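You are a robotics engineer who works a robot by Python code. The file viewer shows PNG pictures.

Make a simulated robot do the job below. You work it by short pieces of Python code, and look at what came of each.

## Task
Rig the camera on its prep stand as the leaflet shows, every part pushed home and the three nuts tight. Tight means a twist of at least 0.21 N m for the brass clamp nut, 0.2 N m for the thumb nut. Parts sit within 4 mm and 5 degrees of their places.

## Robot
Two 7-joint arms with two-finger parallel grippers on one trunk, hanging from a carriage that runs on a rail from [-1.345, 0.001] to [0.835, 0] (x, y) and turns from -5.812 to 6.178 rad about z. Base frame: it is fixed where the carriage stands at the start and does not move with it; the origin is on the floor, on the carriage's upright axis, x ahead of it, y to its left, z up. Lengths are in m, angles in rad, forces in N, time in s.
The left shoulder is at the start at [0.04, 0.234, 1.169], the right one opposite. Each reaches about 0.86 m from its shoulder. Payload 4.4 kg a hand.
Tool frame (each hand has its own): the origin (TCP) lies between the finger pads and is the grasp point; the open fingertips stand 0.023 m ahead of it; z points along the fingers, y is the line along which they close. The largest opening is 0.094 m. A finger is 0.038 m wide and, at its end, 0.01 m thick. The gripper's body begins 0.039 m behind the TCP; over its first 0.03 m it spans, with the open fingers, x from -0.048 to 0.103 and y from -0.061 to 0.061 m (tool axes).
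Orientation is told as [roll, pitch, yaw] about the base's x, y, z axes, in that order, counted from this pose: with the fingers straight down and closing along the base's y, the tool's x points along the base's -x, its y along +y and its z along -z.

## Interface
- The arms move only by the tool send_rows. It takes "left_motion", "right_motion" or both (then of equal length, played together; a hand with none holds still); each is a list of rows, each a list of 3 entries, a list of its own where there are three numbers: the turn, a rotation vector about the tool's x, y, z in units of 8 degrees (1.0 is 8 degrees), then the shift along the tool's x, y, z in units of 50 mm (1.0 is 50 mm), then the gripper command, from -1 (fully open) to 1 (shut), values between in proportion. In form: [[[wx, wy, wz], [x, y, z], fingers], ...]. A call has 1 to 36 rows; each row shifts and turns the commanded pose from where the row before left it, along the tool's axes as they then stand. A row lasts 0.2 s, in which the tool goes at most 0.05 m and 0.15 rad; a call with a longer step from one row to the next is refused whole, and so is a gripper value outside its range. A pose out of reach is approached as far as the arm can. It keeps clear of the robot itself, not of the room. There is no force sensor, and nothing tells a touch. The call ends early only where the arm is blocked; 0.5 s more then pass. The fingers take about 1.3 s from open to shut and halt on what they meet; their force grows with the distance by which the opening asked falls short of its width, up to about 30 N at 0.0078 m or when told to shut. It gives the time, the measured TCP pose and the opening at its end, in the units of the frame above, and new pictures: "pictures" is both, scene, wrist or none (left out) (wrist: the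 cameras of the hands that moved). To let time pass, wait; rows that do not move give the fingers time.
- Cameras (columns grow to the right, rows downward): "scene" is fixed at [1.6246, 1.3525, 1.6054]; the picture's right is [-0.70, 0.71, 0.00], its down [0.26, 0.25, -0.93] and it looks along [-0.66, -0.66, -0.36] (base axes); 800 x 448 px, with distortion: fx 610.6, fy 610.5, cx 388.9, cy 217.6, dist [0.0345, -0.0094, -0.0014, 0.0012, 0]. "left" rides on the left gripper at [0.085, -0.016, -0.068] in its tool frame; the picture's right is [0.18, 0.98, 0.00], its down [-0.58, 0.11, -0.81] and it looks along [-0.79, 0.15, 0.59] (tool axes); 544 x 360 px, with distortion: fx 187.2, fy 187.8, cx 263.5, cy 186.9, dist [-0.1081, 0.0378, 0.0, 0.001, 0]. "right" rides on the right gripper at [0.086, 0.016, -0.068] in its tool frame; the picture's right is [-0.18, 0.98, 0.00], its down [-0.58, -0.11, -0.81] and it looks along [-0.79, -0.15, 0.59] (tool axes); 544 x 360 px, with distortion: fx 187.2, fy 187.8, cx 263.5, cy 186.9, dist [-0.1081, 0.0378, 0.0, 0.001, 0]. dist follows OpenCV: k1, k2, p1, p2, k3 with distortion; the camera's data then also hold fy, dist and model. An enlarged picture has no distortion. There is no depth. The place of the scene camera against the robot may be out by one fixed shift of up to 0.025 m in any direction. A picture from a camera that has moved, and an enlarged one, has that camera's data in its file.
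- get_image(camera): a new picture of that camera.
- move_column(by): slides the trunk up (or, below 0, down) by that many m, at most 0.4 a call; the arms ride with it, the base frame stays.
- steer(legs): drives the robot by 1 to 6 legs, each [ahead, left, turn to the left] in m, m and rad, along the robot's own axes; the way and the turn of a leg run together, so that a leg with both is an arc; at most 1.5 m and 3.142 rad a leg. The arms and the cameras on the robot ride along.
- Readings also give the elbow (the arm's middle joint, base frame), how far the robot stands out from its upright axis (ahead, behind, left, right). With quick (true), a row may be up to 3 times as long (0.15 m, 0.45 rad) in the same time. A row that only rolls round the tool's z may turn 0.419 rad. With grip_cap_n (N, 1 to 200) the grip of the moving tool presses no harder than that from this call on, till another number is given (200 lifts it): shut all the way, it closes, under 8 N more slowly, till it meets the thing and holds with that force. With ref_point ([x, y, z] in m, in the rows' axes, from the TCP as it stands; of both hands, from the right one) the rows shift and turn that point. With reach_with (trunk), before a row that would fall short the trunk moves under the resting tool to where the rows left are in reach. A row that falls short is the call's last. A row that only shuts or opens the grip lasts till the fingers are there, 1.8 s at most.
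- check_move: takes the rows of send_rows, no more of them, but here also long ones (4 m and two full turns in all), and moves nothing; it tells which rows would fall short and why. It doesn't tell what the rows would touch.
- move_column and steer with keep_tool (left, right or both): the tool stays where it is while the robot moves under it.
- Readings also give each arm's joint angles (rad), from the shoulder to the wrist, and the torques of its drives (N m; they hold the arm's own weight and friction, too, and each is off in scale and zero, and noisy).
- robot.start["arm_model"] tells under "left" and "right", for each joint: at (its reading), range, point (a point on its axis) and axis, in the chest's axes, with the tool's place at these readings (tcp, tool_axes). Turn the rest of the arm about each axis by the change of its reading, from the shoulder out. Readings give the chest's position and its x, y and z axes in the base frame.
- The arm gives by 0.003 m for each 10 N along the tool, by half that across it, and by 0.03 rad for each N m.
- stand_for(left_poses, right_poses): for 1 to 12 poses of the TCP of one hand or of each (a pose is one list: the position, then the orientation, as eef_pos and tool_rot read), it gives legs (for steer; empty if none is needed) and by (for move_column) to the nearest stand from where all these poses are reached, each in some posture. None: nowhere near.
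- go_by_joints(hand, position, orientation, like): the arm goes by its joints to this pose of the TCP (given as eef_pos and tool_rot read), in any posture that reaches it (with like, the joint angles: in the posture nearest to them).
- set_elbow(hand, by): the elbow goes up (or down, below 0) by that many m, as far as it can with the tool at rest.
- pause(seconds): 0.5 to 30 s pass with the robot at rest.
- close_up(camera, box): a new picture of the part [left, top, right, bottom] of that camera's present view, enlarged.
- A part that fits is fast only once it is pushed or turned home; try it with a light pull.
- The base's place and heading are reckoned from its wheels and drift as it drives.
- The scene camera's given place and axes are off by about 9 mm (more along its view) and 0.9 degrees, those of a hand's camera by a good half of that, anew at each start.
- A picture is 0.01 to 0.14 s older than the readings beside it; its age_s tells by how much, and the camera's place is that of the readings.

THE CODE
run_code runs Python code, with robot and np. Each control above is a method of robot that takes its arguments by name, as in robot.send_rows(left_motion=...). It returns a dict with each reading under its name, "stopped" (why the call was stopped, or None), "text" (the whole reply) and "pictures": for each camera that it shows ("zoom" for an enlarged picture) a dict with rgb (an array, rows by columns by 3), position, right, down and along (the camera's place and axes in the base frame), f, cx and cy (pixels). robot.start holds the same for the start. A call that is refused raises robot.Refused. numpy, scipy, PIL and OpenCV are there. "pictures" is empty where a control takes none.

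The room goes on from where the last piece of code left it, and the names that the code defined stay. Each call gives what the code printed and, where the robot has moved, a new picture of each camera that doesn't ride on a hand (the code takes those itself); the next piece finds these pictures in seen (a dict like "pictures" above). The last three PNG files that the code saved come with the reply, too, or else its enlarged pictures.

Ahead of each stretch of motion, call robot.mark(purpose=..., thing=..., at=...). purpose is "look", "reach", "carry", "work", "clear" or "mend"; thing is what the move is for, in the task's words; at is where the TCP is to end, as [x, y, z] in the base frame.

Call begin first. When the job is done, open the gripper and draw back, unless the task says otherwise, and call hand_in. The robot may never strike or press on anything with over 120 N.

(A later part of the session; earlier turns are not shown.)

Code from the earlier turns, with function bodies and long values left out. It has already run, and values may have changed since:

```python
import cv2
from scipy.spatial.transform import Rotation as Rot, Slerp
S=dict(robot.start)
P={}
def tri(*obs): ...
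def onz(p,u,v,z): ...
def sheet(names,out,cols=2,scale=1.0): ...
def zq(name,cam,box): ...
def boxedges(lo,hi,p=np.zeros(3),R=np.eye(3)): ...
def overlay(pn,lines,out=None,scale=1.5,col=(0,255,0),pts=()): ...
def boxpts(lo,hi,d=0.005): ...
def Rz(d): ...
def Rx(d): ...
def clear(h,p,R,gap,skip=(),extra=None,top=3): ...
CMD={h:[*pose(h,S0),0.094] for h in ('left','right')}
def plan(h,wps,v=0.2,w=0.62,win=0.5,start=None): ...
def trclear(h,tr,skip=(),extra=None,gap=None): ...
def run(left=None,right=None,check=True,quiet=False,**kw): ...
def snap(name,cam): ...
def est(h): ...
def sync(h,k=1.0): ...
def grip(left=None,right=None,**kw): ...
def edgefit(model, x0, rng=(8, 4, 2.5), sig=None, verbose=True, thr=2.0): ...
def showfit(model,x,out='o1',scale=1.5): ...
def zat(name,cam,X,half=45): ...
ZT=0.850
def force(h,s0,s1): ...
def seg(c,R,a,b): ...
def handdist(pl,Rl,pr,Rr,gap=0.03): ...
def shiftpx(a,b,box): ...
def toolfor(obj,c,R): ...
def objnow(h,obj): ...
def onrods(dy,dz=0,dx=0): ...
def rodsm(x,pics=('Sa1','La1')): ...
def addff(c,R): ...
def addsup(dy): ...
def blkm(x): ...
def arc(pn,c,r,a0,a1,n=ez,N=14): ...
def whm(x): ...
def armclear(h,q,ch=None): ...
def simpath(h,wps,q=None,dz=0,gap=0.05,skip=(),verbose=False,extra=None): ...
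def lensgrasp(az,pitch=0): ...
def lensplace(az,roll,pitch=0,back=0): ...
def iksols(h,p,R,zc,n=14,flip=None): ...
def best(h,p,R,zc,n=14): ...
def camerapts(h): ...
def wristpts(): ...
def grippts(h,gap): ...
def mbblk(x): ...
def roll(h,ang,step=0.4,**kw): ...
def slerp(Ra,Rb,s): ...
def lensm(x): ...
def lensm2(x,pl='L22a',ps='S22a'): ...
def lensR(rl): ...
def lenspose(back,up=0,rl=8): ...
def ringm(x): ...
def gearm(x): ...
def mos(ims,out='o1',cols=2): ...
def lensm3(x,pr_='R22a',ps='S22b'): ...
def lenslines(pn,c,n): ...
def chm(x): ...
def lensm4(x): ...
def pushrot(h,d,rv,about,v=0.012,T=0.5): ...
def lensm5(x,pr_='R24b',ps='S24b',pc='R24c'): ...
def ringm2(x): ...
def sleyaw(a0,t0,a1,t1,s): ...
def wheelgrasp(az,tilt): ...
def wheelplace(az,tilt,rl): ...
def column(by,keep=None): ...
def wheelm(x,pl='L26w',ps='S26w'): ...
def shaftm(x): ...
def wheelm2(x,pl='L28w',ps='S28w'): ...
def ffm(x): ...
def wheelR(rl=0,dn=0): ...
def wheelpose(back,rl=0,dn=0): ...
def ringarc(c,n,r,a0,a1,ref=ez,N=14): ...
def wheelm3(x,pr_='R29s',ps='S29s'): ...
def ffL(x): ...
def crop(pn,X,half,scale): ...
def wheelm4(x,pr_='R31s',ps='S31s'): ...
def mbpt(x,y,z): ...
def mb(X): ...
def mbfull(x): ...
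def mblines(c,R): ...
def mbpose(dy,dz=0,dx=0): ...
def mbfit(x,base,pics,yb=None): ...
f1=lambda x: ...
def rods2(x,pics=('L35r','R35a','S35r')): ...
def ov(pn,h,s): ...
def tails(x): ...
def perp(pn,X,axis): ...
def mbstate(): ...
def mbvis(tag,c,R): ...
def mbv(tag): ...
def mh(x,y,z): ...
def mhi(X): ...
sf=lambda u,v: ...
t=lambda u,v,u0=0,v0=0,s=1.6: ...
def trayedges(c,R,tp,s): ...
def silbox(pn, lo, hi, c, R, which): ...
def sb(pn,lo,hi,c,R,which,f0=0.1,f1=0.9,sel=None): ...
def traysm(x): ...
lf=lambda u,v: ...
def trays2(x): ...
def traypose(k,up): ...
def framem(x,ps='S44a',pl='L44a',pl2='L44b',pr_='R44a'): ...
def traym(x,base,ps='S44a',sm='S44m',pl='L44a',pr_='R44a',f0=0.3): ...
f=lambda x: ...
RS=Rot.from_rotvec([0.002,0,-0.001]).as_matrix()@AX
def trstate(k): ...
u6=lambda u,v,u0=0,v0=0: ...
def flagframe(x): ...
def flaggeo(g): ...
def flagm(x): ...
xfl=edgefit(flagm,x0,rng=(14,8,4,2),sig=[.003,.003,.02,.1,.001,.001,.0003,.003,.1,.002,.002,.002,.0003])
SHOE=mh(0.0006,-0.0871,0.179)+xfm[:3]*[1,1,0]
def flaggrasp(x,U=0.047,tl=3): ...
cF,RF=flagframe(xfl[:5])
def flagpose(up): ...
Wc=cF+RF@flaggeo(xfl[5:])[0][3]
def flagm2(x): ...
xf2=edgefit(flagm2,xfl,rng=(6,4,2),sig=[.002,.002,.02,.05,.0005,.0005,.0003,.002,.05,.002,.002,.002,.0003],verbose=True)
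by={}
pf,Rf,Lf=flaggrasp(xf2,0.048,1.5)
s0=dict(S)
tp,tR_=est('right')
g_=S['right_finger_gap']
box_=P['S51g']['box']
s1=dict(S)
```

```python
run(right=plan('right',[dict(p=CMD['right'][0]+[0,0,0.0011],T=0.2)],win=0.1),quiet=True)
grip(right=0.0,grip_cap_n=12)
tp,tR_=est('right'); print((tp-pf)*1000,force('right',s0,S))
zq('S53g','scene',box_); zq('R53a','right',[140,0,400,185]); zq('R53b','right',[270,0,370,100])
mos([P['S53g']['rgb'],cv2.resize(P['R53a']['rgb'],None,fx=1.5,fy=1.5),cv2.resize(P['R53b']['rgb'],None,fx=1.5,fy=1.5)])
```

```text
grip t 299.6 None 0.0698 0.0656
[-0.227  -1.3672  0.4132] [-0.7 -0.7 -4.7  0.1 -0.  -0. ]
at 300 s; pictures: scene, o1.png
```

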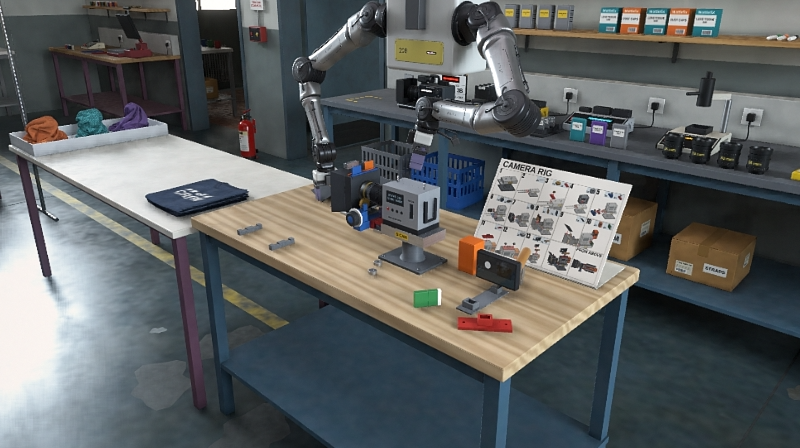

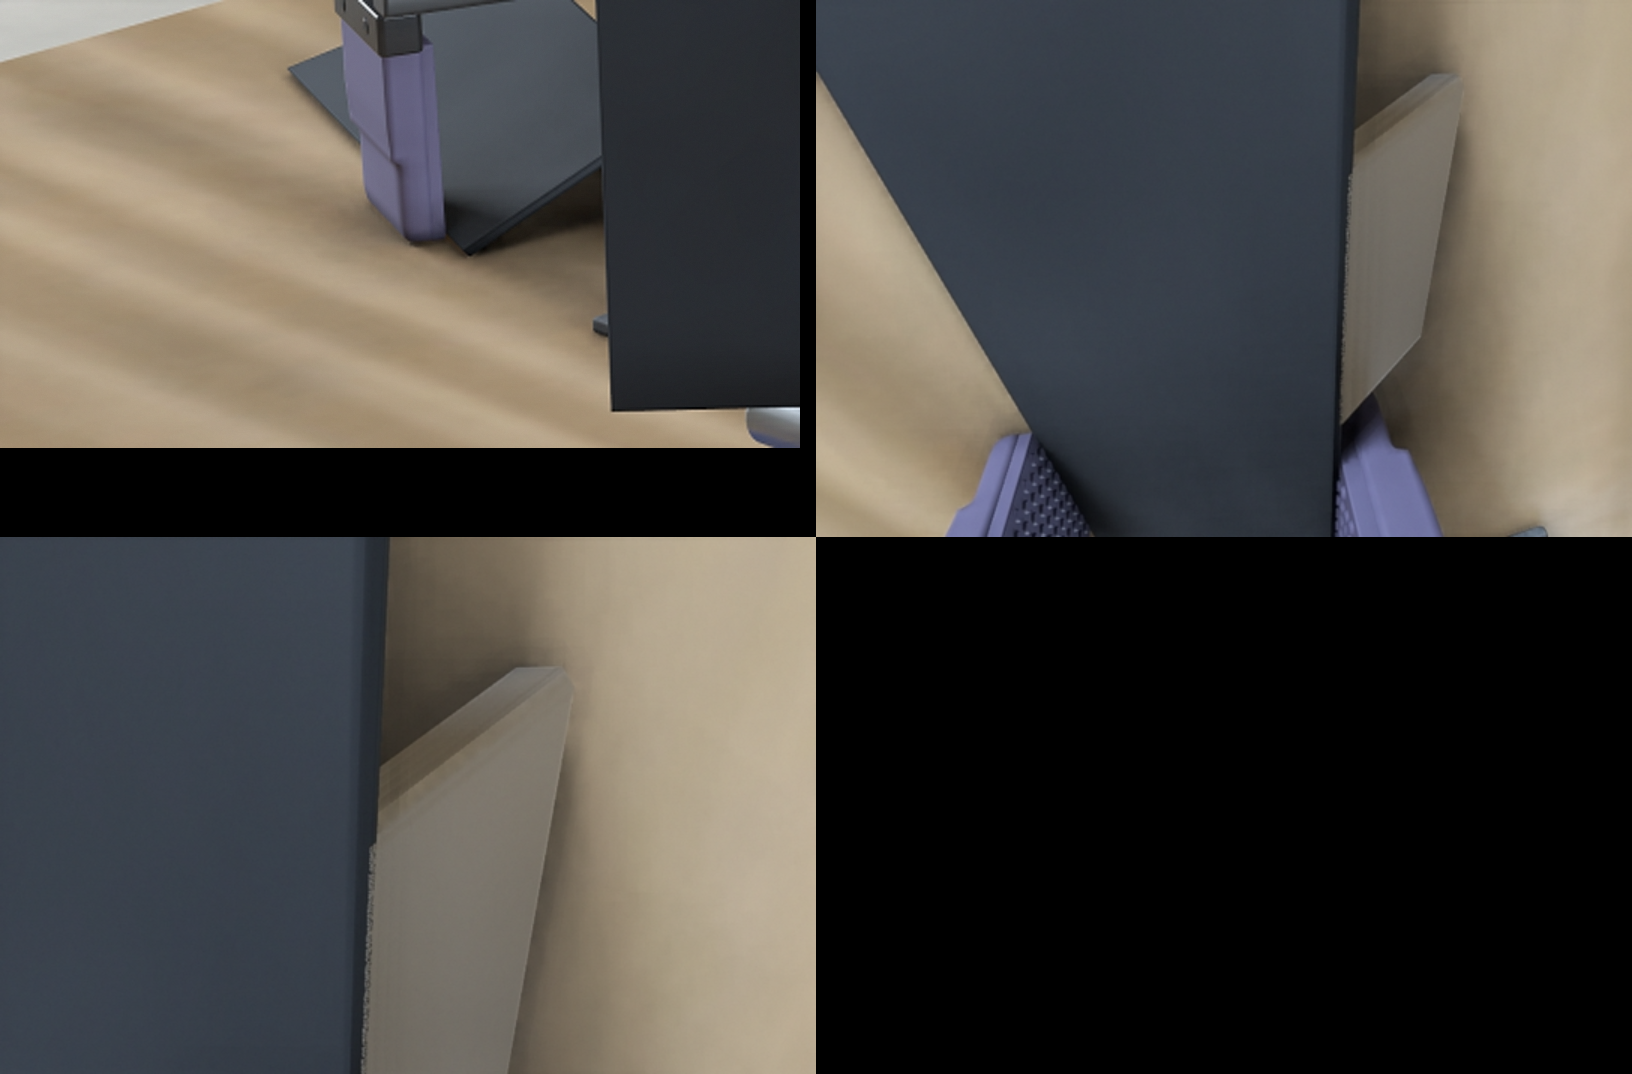

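```python
u5=lambda u,v,u0=0,v0=0:t(u,v,u0,v0,1.5); u1=lambda u,v,u0=0,v0=0:t(u,v,u0,v0,1.1)
Tp,e1=tri(('R50b',*u5(1201,379,816)),('R42g',*u6(226,915,0,572.8)),('R11c',*u1(875,104,598.4)),('R53a',*u5(1421,337,816)))
Tm,e2=tri(('R53b',*u5(572,692,0,537)),('R42g',*u6(478,989,0,572.8)),('R11c',*u1(740,114,598.4)))
Up,e3=tri(('R50b',*u5(1091,479,816)),('R42g',*u6(441,787,0,572.8)),('R11c',*u1(932,210,598.4)),('R53a',*u5(1343,422,816)))
Um,e4=tri(('R50b',*u5(1074,98,816)),('R53b',*u5(372,846,0,537)),('R42g',*u6(723,876,0,572.8)),('R11c',*u1(801,221,598.4)))
for a,b in ((Tp,e1),(Tm,e2),(Up,e3),(Um,e4)): print(a,b)
d=(Up+Um-Tp-Tm)/2; print(np.linalg.norm(d),np.degrees(np.arcsin(d[2]/np.linalg.norm(d))),np.linalg.norm(Tp-Tm),np.linalg.norm(Up-Um))
cF,RF=flagframe(xf2[:5]); print([np.round(RF.T@(a-cF),4) for a in (Tp,Tm,Up,Um)])
```

```text
[ 0.1046 -0.4027  0.8547] [0.75 0.96 0.72 0.83]
[ 0.0897 -0.4372  0.8544] [1.02 0.68 0.37]
[ 0.1224 -0.4105  0.8764] [0.93 0.93 0.33 0.56]
[ 0.108  -0.445   0.8767] [0.77 0.7  0.94 0.55]
0.02948014711794648 48.145567988971784 0.037528981816629184 0.03737077313554582
[array([0.0184, 0.0014, 0.0007]), array([-0.0192,  0.0014,  0.0003]), array([0.0181, 0.0017, 0.0298]), array([-0.0193,  0.0017,  0.0301])]
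at 300 s; pictures: none, as the robot has not moved
```

```python
cT_=cF+RF@np.array([-0.0005,-0.001,-0.0003]); RF2=RF@Rx(-0.4)
print(np.degrees(np.arcsin(RF2[2,2])))
FOBJ=(tR_.T@(cT_-tp),tR_.T@RF2)
robot.mark(purpose='carry',thing='flag',at=flagpose(-0.015)[0].tolist())
run(right=plan('right',[dict(p=CMD['right'][0]+[0,0,0.03],v=0.06)],win=0.3))
zq('R54a','right',[140,0,400,185]); zq('R54b','right',[270,0,370,100]); zq('S54g','scene',box_)
print(shiftpx('R53b','R54b',(235,60,385,200)))
mos([P['S54g']['rgb'],cv2.resize(P['R54a']['rgb'],None,fx=1.5,fy=1.5),cv2.resize(P['R54b']['rgb'],None,fx=1.5,fy=1.5)])
```

```text
47.912031304349554
t 301.4 rows 4
right p [ 0.1629 -0.3979  0.9051] err mm [-2.1 -1.7  0.3] rot mrad [-0.5 -1.1 -3.3] gap 0.0417 
   q [0.356, 1.134, -1.677, 1.751, 0.478, -0.646, 0.061] tq [6.5, 13.27, 2.23, 2.39, -0.01, -0.03, 0.04] elb [0.1017, -0.5588, 1.3429]
[41.93 92.92]
at 302 s; pictures: scene, o1.png
```

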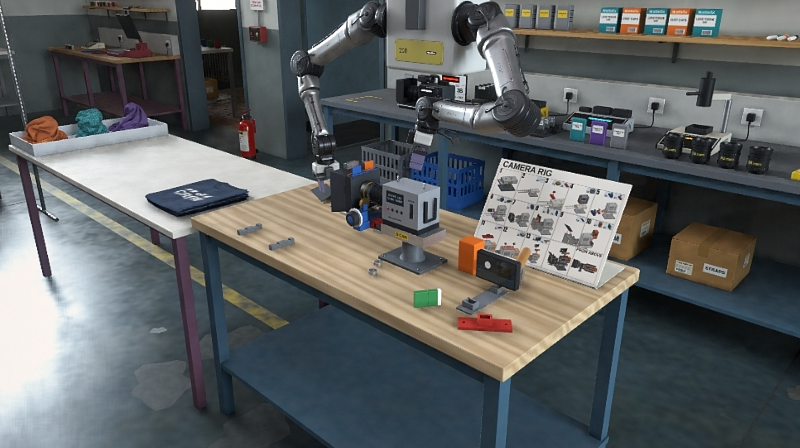

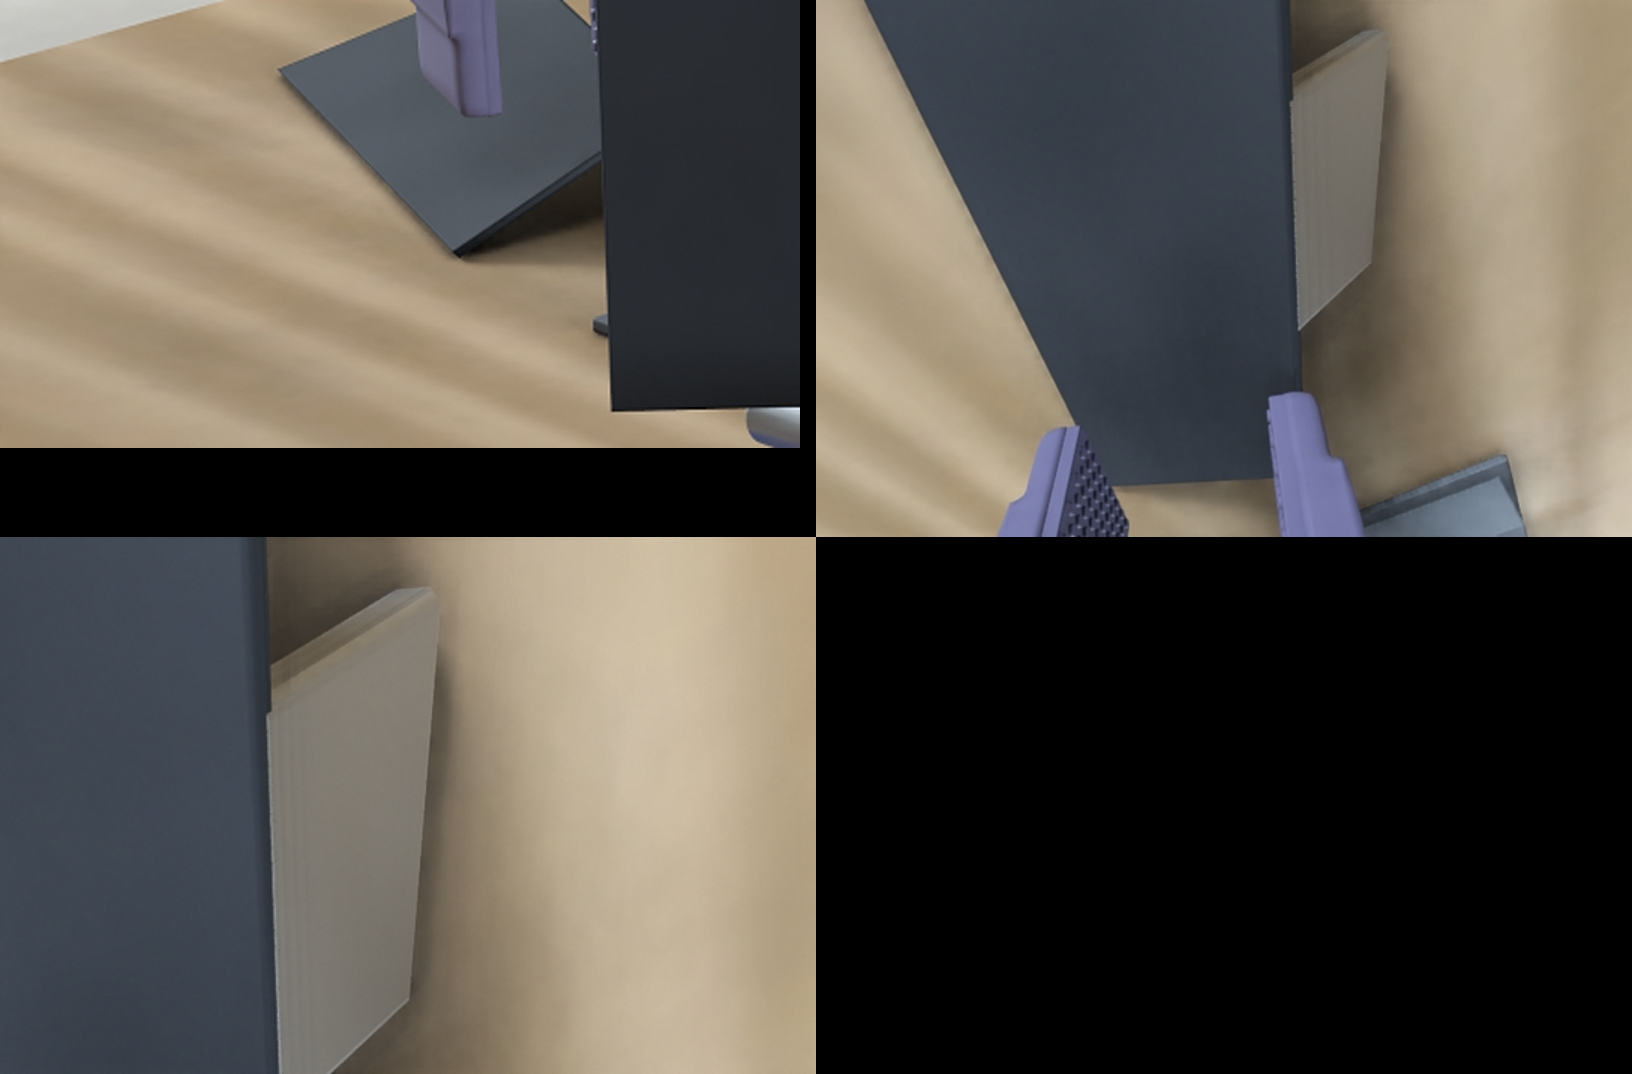

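```python
r=robot.get_image(camera='right'); print([ (k,r[k]) for k in r if 'gap' in k or k=='clock'])
def flagm3(y):
    x=xf2.copy(); x[:3]=y
    c,R=flagframe(x[:5]); top,n,v=flaggeo(x[5:]); A=np.array
    e=lambda pn,a,b,f0=0.1,f1=0.9:(pn,seg(c,R,np.array(a)+(np.array(b)-a)*f0,np.array(a)+(np.array(b)-a)*f1))
    return [e('R54a',top[3],top[2],0.2,0.6),e('R54a',top[0],top[3],0.2,0.8),e('R54a',top[0],top[1],0.2,0.3),e('R54a',top[0],top[1],0.7,0.75),e('S54g',top[1],top[2],0.65,0.97),e('S54g',top[3],top[2]),
            e('R54b',A([0.0182,0.0015,0]),A([0.0182,0.0015,0.03]),0.1,0.5),e('R54b',A([0.018,0.0015,0.0005]),A([-0.019,0.0015,0.0005]))]
y3=edgefit(flagm3,xf2[:3]+[0.003,-0.001,0],rng=(14,8,4,2)); showfit(flagm3,y3,'o1',1.2); print(y3-xf2[:3])
xf3=xf2.copy(); xf3[:3]=y3
cF,RF=flagframe(xf3[:5]); cT_=cF+RF@np.array([-0.0005,-0.001,-0.0003]); RF2=RF@Rx(-0.4)
def tonguegrasp(phi,s,cl=0.001):
    a=np.radians(phi); up=np.array([0,np.cos(a),np.sin(a)]); fw=np.array([0,-np.sin(a),np.cos(a)])
    E=np.array([0,0.0025,0.0284]); Q=E-fw*cl-up*s
    Rt=np.array([fw,np.cross(-up,fw),-up]).T; pt=Q-fw*0.019+up*0.023
    zo=Q[2]-(0.0025-Q[1])/np.tan(a); zr=Q[2]-(0.008-Q[1])/np.tan(a)
    return (Rt.T@(-pt),Rt.T),dict(Q=np.round(Q*1000,1),zo=round(zo*1000,1),zr=round(zr*1000,1))
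for phi,s in ((50,0.011),(55,0.012),(60,0.013),(65,0.015)):
    ob,inf=tonguegrasp(phi,s); pt,Rt=toolfor(ob,cT_,RF2); pm,Rm=toolfor(ob,SHOE+[0,0,-0.008],RS)
    print(phi,inf,np.round(pt,4),'\n  pick',[c[:2] for c in clear('right',pt,Rt,0.052,top=2)],'\n  mount',[c[:2] for c in clear('right',pm,Rm,0.040,top=4)],[c[:2] for c in clear('right',pm,Rm,0.048,top=3)])
    q,i1=simpath('right',[(pt+[0,0,0.03],Rt),(pt,Rt),(pt+[0,0,0.08],Rt),((0.3,-0.28,1.08),slerp(Rt,Rm,0.4)),(pm+[0,-0.05,0.06],slerp(Rt,Rm,0.9)),(pm+[0,0,0.03],Rm),(pm,Rm)]); print('  ',np.round(q,2),i1,handdist(*CMD['left'][:2],pm,Rm,0.05))
```

```text
[]
fit [ 0.0998 -0.422   2.7583] med|r| [0.9, 1.7, 0.2, 0.3, 0.2, 1.3, 0.0, 0.9]
[ 0.0019 -0.0022  0.0182]
50 {'Q': array([ 0. , -3.8, 19.3]), 'zo': np.float64(14.0), 'zr': np.float64(9.4)} [ 0.098  -0.4218  0.8879] 
  pick [(14.7, 'table'), (63.1, 'fholder')] 
  mount [(1.2, 'mbshoe'), (1.3, 'tabO'), (3.0, 'mbhood'), (10.2, 'tabB')] [(1.2, 'mbshoe'), (1.3, 'tabO'), (3.0, 'mbhood')]
   [ 1.25 -0.03 -2.01  1.58  1.33 -1.85  0.17] {'err': 0.0, 'lim': 0.09, 'j6': 0.51, 'arm': (0.111, 'tabB'), 'trav': 11.2} 0.06362092589575717
55 {'Q': array([ 0. , -3.6, 18. ]), 'zo': np.float64(13.8), 'zr': np.float64(9.9)} [ 0.0989 -0.4222  0.8885] 
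  pick [(13.9, 'table'), (64.0, 'fholder')] 
  mount [(0.8, 'mbshoe'), (2.0, 'tabO'), (4.3, 'mbhood'), (11.8, 'tabB')] [(0.8, 'mbshoe'), (2.0, 'tabO'), (4.3, 'mbhood')]
   [ 1.23  0.02 -1.95  1.63  1.28 -1.83  0.16] {'err': 0.0, 'lim': 0.13, 'j6': 0.47, 'arm': (0.116, 'tabB'), 'trav': 10.9} 0.06735613796807705
60 {'Q': array([ 0. , -3.1, 16.6]), 'zo': np.float64(13.4), 'zr': np.float64(10.2)} [ 0.0999 -0.4226  0.8891] 
  pick [(13.1, 'table'), (65.0, 'fholder')] 
  mount [(0.8, 'mbshoe'), (3.4, 'tabO'), (5.7, 'mbhood'), (13.3, 'tabB')] [(0.8, 'mbshoe'), (3.4, 'tabO'), (5.7, 'mbhood')]
   [ 1.2   0.07 -1.9   1.68  1.23 -1.79  0.15] {'err': 0.0, 'lim': 0.17, 'j6': 0.44, 'arm': (0.12, 'tabB'), 'trav': 11.0} 0.07246693323639476
65 {'Q': array([ 0. , -2.9, 14.4]), 'zo': np.float64(11.8), 'zr': np.float64(9.3)} [ 0.1005 -0.4228  0.8887] 
  pick [(11.6, 'table'), (65.1, 'fholder')] 
  mount [(1.4, 'mbshoe'), (4.3, 'tabO'), (6.4, 'mbhood'), (14.0, 'tabB')] [(1.4, 'mbshoe'), (4.3, 'tabO'), (6.4, 'mbhood')]
   [ 1.18  0.12 -1.85  1.72  1.18 -1.76  0.14] {'err': 0.0, 'lim': 0.21, 'j6': 0.44, 'arm': (0.123, 'tabB'), 'trav': 11.5} 0.07832822186341865
at 303 s; pictures: o1.png
```

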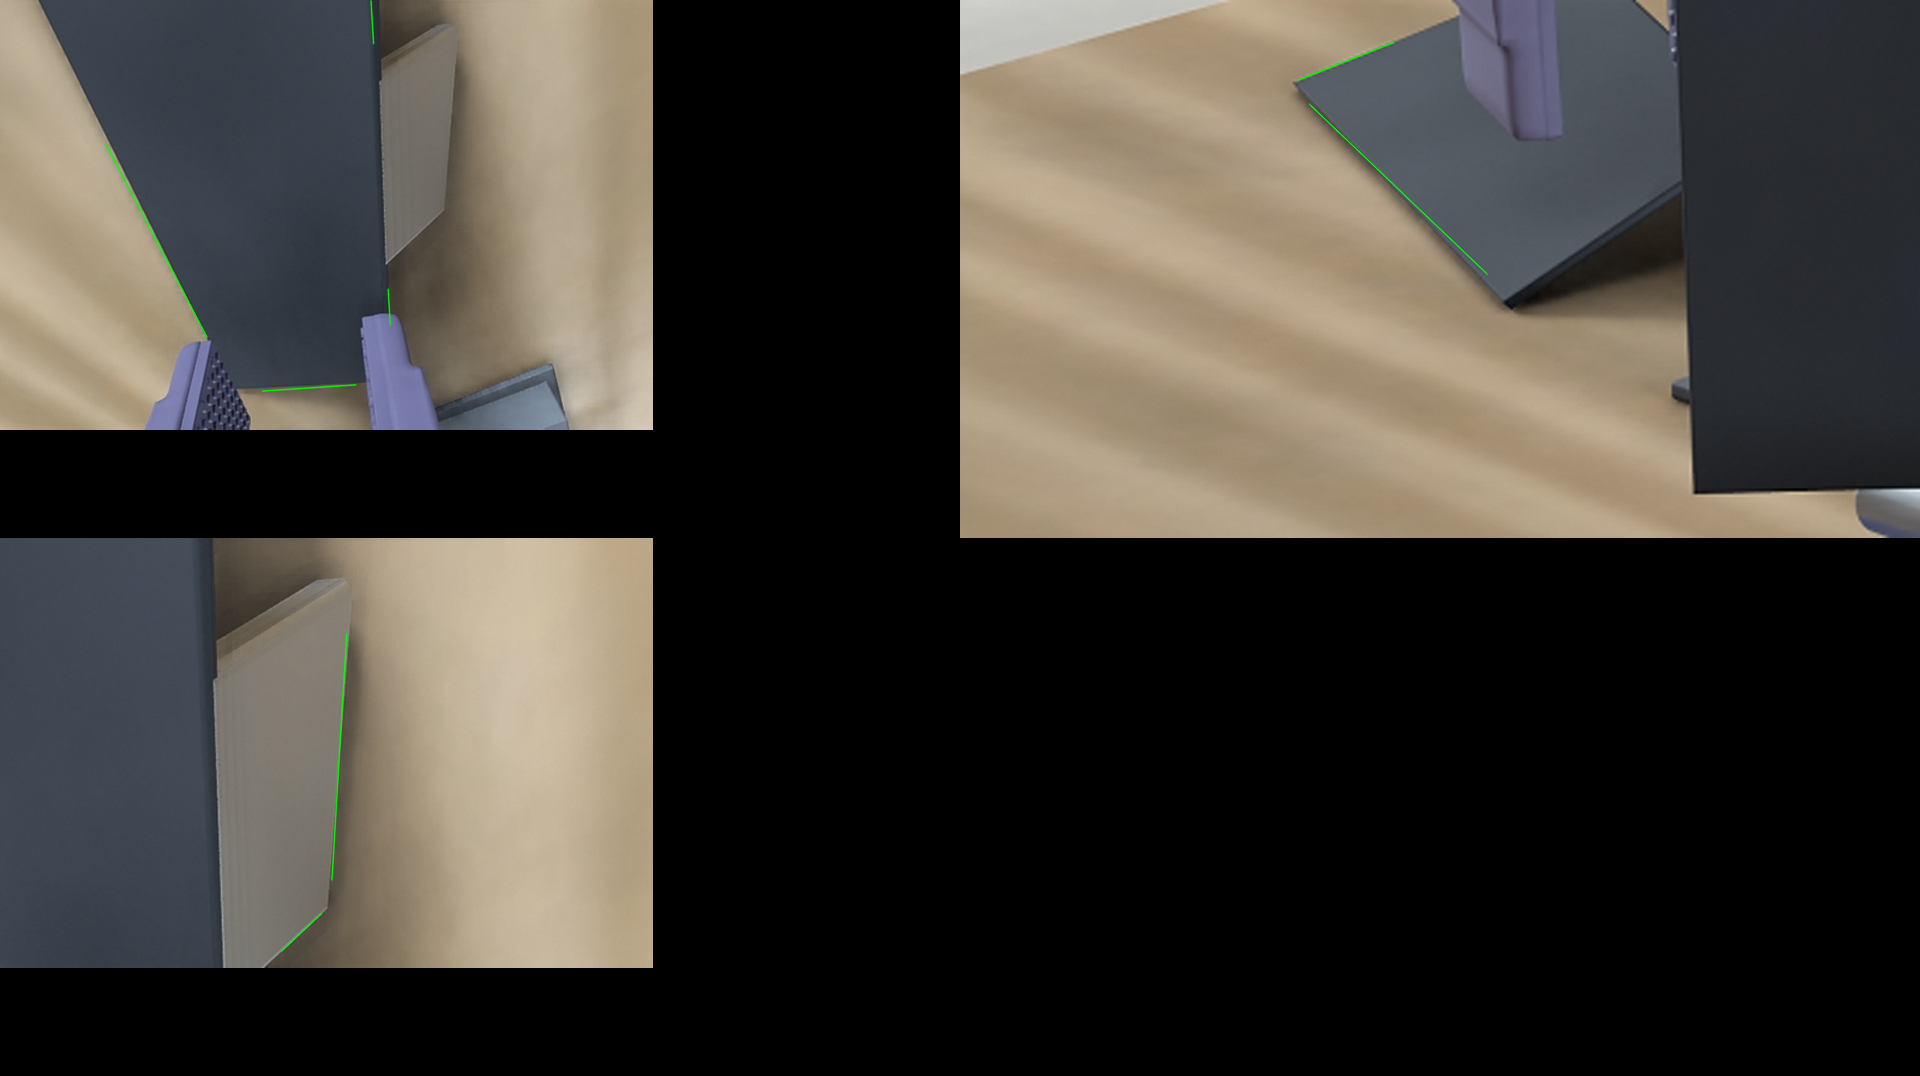

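```python
FOBJ,inf=tonguegrasp(61,0.015); print(inf)
xf3[:3]=xf2[:3]+[0.0028,-0.0012,0.005]
cF,RF=flagframe(xf3[:5]); cT_=cF+RF@np.array([-0.0005,-0.001,-0.0003]); RF2=RF@Rx(-0.4)
pt,Rt=toolfor(FOBJ,cT_,RF2)
p0,Rc,_=CMD['right']
trr=plan('right',[dict(p=p0+[-0.012,-0.004,0.018],R=slerp(Rc,Rt,0.15),g=0.02),dict(p=pt+Rt[:,2]*-0.035,R=Rt,g=0.052)],v=0.15,w=0.8,win=0.4)
print(len(trr),trclear('right',trr))
robot.mark(purpose='mend',thing='flag',at=pt.tolist())
run(right=trr,grip_cap_n=200)
snap('R55','right'); zq('R55a','right',[150,40,390,200]); zat('S55f','scene',[0.15,-0.44,0.88],25)
sheet(['R55a','S55f'],'o1')
```

```text
{'Q': array([ 0. , -3.9, 14.8]), 'zo': np.float64(11.2), 'zr': np.float64(8.2)}
12 [(35.1, 'table', 0, [0.019, -0.012, 0.023]), (60.0, 'fholder', 0, [-0.019, 0.012, 0.023]), (327.5, 'mbhood', 0, [-0.052, 0.007, -0.162]), (334.6, 'rodA', 0, [-0.049, -0.017, -0.044])]
Traceback (most recent call last):
  File "code196", line 9, in <module>
    run(right=trr,grip_cap_n=200)
    ~~~^^^^^^^^^^^^^^^^^^^^^^^^^^
  File "code20", line 93, in run
    r=robot.send_rows(**A,**kw)
Refused: row 3 steps farther than a row can; nothing moved
at 303 s; pictures: scene
```

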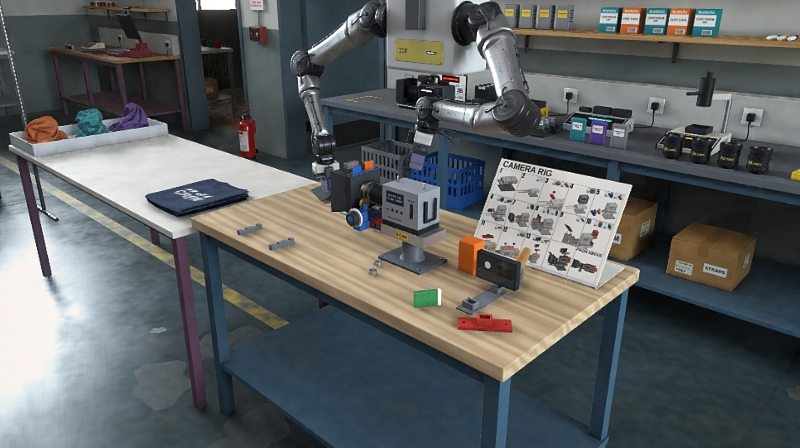

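```python
trr=plan('right',[dict(p=p0+[-0.012,-0.004,0.018],R=slerp(Rc,Rt,0.15),g=0.02),dict(p=pt+Rt[:,2]*-0.035,R=Rt,g=0.052)],v=0.15,w=0.7,win=0.4)
run(right=trr,grip_cap_n=200)
snap('R55','right'); zq('R55a','right',[150,40,390,200]); zat('S55f','scene',[0.15,-0.44,0.88],25)
sheet(['R55a','S55f'],'o1')
```

```text
t 306.4 rows 14
right p [ 0.1064 -0.4258  0.9202] err mm [-1.5 -1.2 -1.3] rot mrad [-2.9  0.7  0.6] gap 0.0522 
   q [0.709, 1.168, -2.204, 1.754, 0.728, -0.454, -1.585] tq [6.56, 11.57, 0.66, 2.08, 0.26, -0.03, 0.1] elb [0.1364, -0.5678, 1.3788]
at 306 s; pictures: scene, R55.png, o1.png
```

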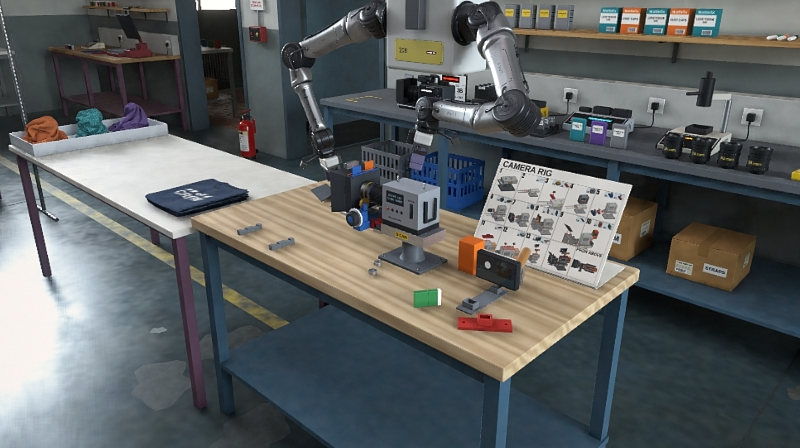

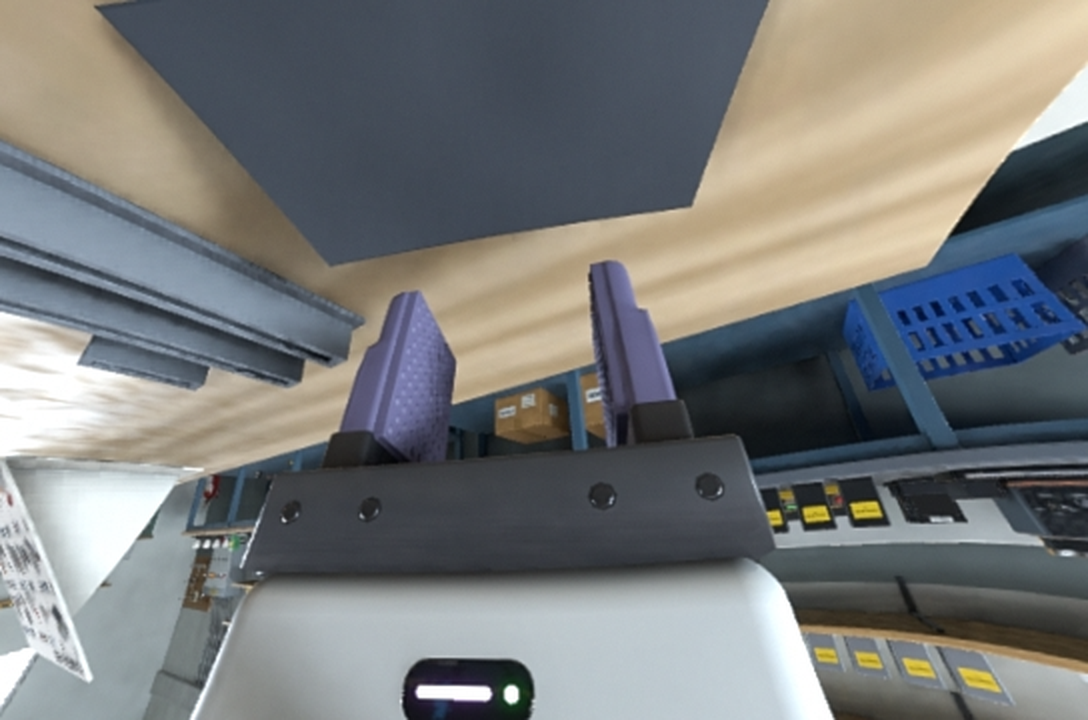

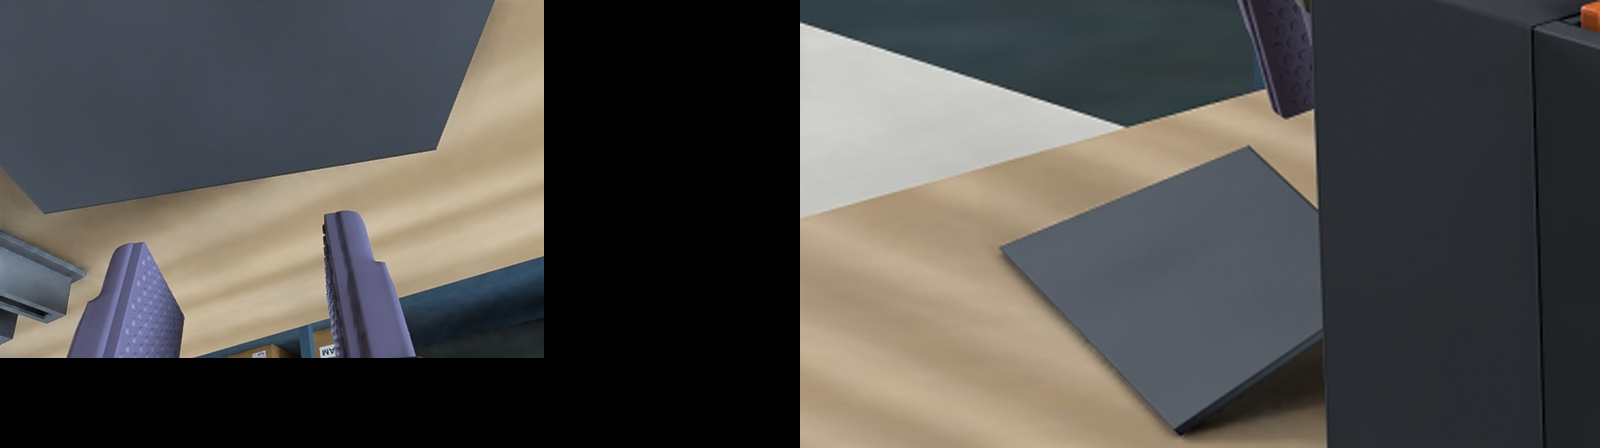

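```python
Tm2=onz('R54b',*u5(439,607,0,537),0.8546); Tp2=onz('R54b',*u5(409,999,0,537),0.8546); Um2=onz('R54b',*u5(269,714,0,537),0.8766); Up2=onz('R54a',*u5(1298,330,816),0.8766)
print(Tp2-Tp,Tm2-Tm,Up2-Up,Um2-Um)
N2,e=tri(('R55a',436,149),('S55f',448,146)); print(N2,e)
N1=onz('R55a',45,213,N2[2]); print(N1,np.linalg.norm(N1-N2),np.degrees(np.arctan2(*(N1-N2)[[1,0]])),np.degrees(np.arctan2(*(Up2+Tp2-Um2-Tm2)[[1,0]])))
print([np.round(RF2.T@(a-cT_),4) for a in (N1,N2,Tp2,Tm2,Up2,Um2)])
for z in (0.8765,0.878): print(z,[np.round(RF2.T@(onz('R55a',u,v,z)-cT_),4) for u,v in ((45,213),(436,149))])
print(np.round(onz('S55f',201,247,0.8522),4),np.round(onz('S55f',375,428,0.8522),4))
```

```text
[ 0.0019 -0.002  -0.0001] [ 0.0021 -0.0019  0.0002] [ 0.0024 -0.0018  0.0002] [ 0.0016 -0.0018 -0.0001]
[ 0.0949 -0.4863  0.8785] [0.03 0.03]
[ 0.143  -0.3738  0.8785] 0.12233844718337006 66.83306411313819 66.6234292052659
[array([0.0604, 0.0026, 0.0329]), array([-0.0619,  0.0033,  0.0323]), array([0.0178, 0.0027, 0.0006]), array([-0.0196,  0.0028,  0.0004]), array([0.0178, 0.0027, 0.0302]), array([-0.0199,  0.0031,  0.0298])]
0.8765 [array([0.0622, 0.0027, 0.0301]), array([-0.0628,  0.0034,  0.0294])]
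0.878 [array([0.0609, 0.0026, 0.0322]), array([-0.0622,  0.0033,  0.0316])]
[ 0.1442 -0.5302  0.8522] [ 0.2071 -0.3839  0.8522]
at 306 s; pictures: none, as the robot has not moved
```

```python
cT_=cT_+RF2@np.array([-0.0009,0.0004,0]); RF2=Rz(-0.35)@RF2
pt,Rt=toolfor(FOBJ,cT_,RF2)
sync('right')
run(right=plan('right',[dict(p=pt-Rt[:,2]*0.02-Rt[:,0]*0.0006,R=Rt,v=0.05),dict(p=pt,v=0.035)],win=0.3))
tp,tR_=est('right'); print('tool-frame error',Rt.T@(tp-pt)*1000,Rot.from_matrix(tR_@Rt.T).as_rotvec())
zq('R56a','right',[130,60,410,245]); zat('S56f','scene',[0.15,-0.44,0.88],25)
E=[cT_+RF2@np.array([s*0.061,0.0025,0.032]) for s in (1,-1)]
mos([overlay('R56a',[np.array(E)],None,1.6),P['S56f']['rgb']])
```

```text
sync right [-2.2 -0.4 -0.8] [-2.2  0.7  0.2]
t 307.8 rows 6
right p [ 0.1025 -0.4221  0.8874] err mm [ 2.5  0.1 -0.3] rot mrad [-2.9  0.7  4.7] gap 0.0522 
   q [0.639, 1.087, -2.185, 1.641, 0.714, -0.4, -1.546] tq [6.06, 11.32, 0.5, 1.68, 0.04, -0.09, 0.14] elb [0.143, -0.5536, 1.3522]
tool-frame error [ 1.8303 -0.3455 -0.9392] [-0.002   0.0019  0.0039]
at 308 s; pictures: scene, o1.png
```

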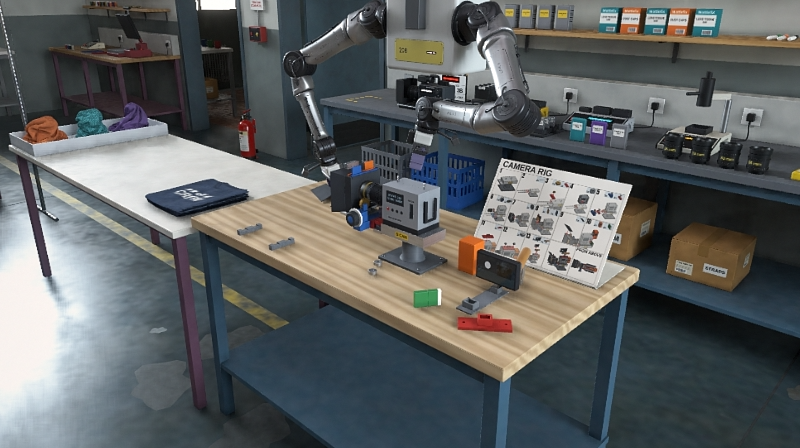

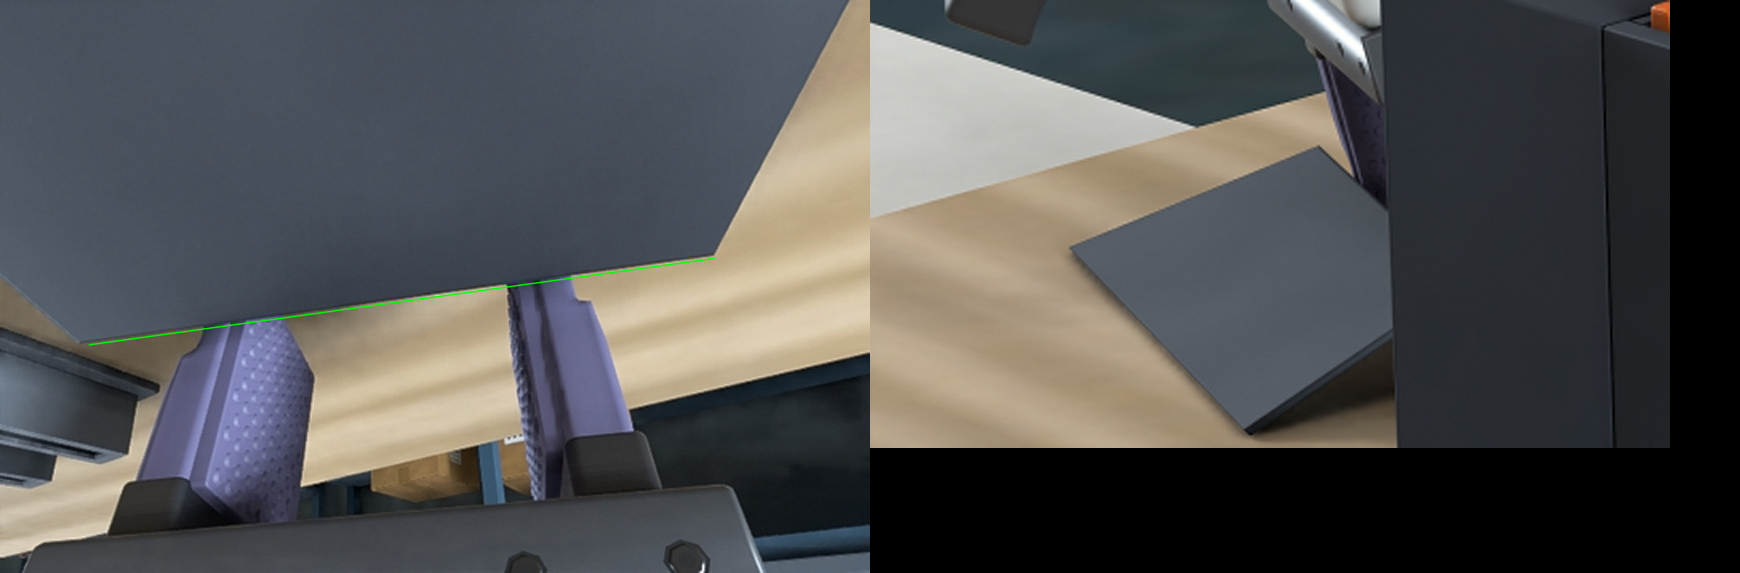

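```python
grip(right=0.0)
zq('R57a','right',[60,0,460,265]); zat('S57f','scene',[0.15,-0.44,0.88],25)
tp,tR_=est('right')
if 0.036<S['right_finger_gap']<0.042:
    robot.mark(purpose='carry',thing='flag',at=flagpose(-0.008)[0].tolist())
    run(right=plan('right',[dict(p=CMD['right'][0]+[0,0,0.02],v=0.05)],win=0.3))
    zq('R58a','right',[60,0,460,265]); zat('S58f','scene',[0.15,-0.44,0.88],25)
    mos([cv2.resize(P['R57a']['rgb'],None,fx=1.45,fy=1.45),cv2.resize(P['R58a']['rgb'],None,fx=1.45,fy=1.45),P['S57f']['rgb'],P['S58f']['rgb']])
```

```text
grip t 309.0 None 0.0698 0.039
t 310.0 rows 4
right p [ 0.101  -0.4229  0.9077] err mm [ 1.  -0.7 -0. ] rot mrad [-1.6  1.3  3.5] gap 0.039 
   q [0.668, 1.136, -2.187, 1.712, 0.705, -0.435, -1.555] tq [6.4, 12.2, 0.95, 2.32, 0.17, -0.01, 0.02] elb [0.1378, -0.5624, 1.3668]
at 310 s; pictures: scene, o1.png
```

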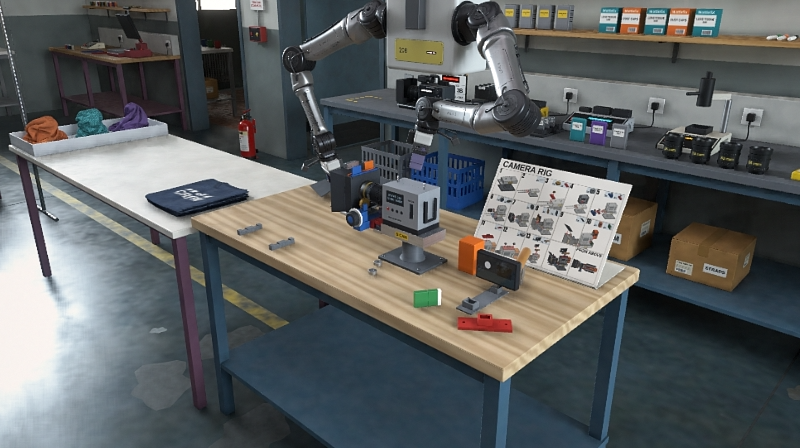

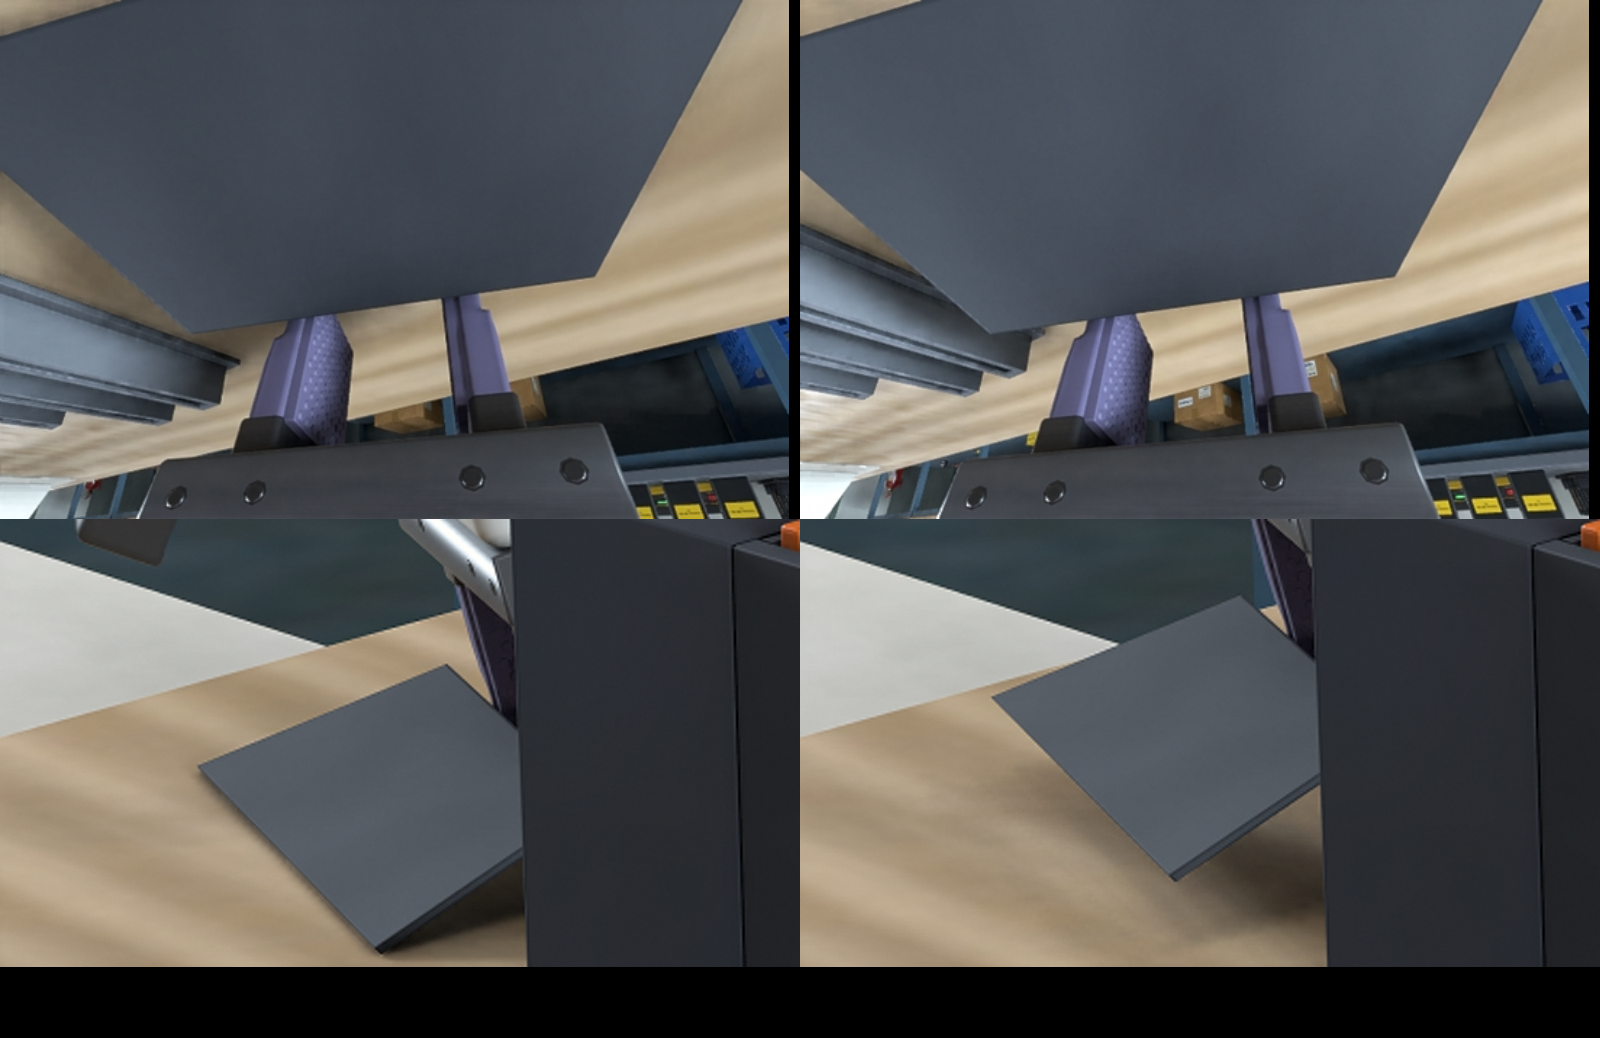

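```python
Wp_=RF2.T@(np.array([0.2071,-0.3839,0.8522])-cT_); Wm_=RF2.T@(np.array([0.1442,-0.5302,0.8522])-cT_); print(Wp_,Wm_)
wy,wz=(Wp_[1:]+Wm_[1:])/2
FT=np.array([[0.0612,0.0025,0.032],[-0.0612,0.0025,0.032],[-0.0797,wy,wz],[0.0797,wy,wz]])
def platem(c,R,spec):
    return [(pn,seg(c,R,FT[i]+(FT[j]-FT[i])*f0,FT[i]+(FT[j]-FT[i])*f1)) for pn,i,j,f0,f1 in spec]
spec=[('R57a',0,1,0.03,0.97),('R57a',0,3,0.05,0.6),('R57a',1,2,0.05,0.8),('S57f',1,2,0.05,0.95),('S57f',1,0,0.05,0.3)]
f=lambda x:platem(cT_+[x[0],x[1],0],Rot.from_rotvec([0,0,x[2]]).as_matrix()@RF2,spec)
y4=edgefit(f,np.zeros(3),rng=(5,3,2)); cT2=cT_+[y4[0],y4[1],0]; RF3=Rot.from_rotvec([0,0,y4[2]]).as_matrix()@RF2
FOBJ0=FOBJ; FOBJ=(tR_.T@(cT2-tp),tR_.T@RF3); print(FOBJ0[0],FOBJ[0],Rot.from_matrix(FOBJ0[1].T@FOBJ[1]).as_rotvec())
FP_=np.vstack([FT[0]+(FT[1]-FT[0])*a+((FT[3]-FT[0])*(1-a)+(FT[2]-FT[1])*a)*b for a in np.linspace(0,1,17) for b in np.linspace(0,1,9)]+[boxpts((-0.02,-0.0028,0),(0.02,0.0028,0.03),0.005)])@FOBJ[1].T+FOBJ[0]
pm,Rm=flagpose(0.006); p0,Rc,_=CMD['right']
trr=plan('right',[dict(p=p0+[0.005,0,0.05],v=0.12),dict(p=(0.27,-0.29,1.07),R=slerp(Rc,Rm,0.4)),dict(p=pm+[-0.01,-0.07,0.055],R=slerp(Rc,Rm,0.92)),dict(p=pm+[0,-0.003,0.03],R=Rm),dict(p=pm,v=0.05)],v=0.18,w=0.55,win=0.6)
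tc=trclear('right',trr,extra=FP_,gap=0.04); print(len(trr),tc); q,inf=simpath('right',[(p,R) for p,R,g in trr[::2]]+[trr[-1][:2],flagpose(-0.008)]); print(q,inf)
if inf['err']<0.001 and tc[0][0]>4:
    run(right=trr)
    c_,R_=objnow('right',FOBJ); print((c_-SHOE)*1000,Rot.from_matrix(R_@RS.T).as_rotvec())
    zat('S59a','scene',SHOE+[0,0,0.01],20); zat('S59m','scene',SHOE+[0,-0.02,0.03],42); zq('R59a','right',[60,0,460,265]); zat('R59b','right',SHOE+[0,0.008,0],50); zat('L59a','left',SHOE+[-0.02,0,0.003],30)
    Ls=boxedges((-0.02,-0.0028,0),(0.02,0.0028,0.03),c_,R_)+[np.array([c_+R_@a for a in list(FT)+[FT[0]]])]
    Sh=boxedges((-0.0247,-0.0079,-0.0155),(0.0247,0.0079,0),SHOE,RS)
    mos([overlay('S59a',Ls+Sh,None,1),overlay('S59m',Ls,None,1),overlay('R59a',Ls[-1:],None,1.4),overlay('R59b',Sh,None,1.4),overlay('L59a',Ls+Sh,None,1.4),P['S59a']['rgb']])
```

```text
[ 0.0772 -0.0619  0.0553] [-0.082  -0.0615  0.055 ]
fit [ 0.0012  0.0011 -0.0217] med|r| [0.6, 0.4, 0.8, 2.4, 0.3]
[0.0084 0.     0.0341] [ 0.0075 -0.0012  0.0346] [-0.0014 -0.0183 -0.0171]
25 [(5.0, 'mbshoe', 24, [0.009, 0.019, 0.036]), (11.9, 'tabO', 24, [-0.019, 0.02, 0.018]), (18.9, 'mbhood', 24, [-0.019, -0.03, 0.023]), (21.4, 'tabB', 24, [-0.019, -0.03, 0.008])]
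[ 1.2326  0.0744 -1.933   1.6871  1.2604 -1.7436  0.1403] {'err': 0.0, 'lim': 0.2, 'j6': 0.45, 'arm': (0.12, 'tabB'), 'trav': 7.6}
t 315.4 rows 25
right p [ 0.3667 -0.0069  1.142 ] err mm [ 1.3 -1.  -0.5] rot mrad [5.4 2.  1.9] gap 0.039 
   q [1.279, 0.077, -1.943, 1.719, 1.304, -1.731, 0.154] tq [20.33, -1.67, 7.77, 0.85, 0.12, -0.6, 0.05] elb [0.3969, -0.2362, 1.4005]
[1.5002 0.1311 6.0028] [0.006  0.0023 0.0034]
at 315 s; pictures: scene, o1.png
```

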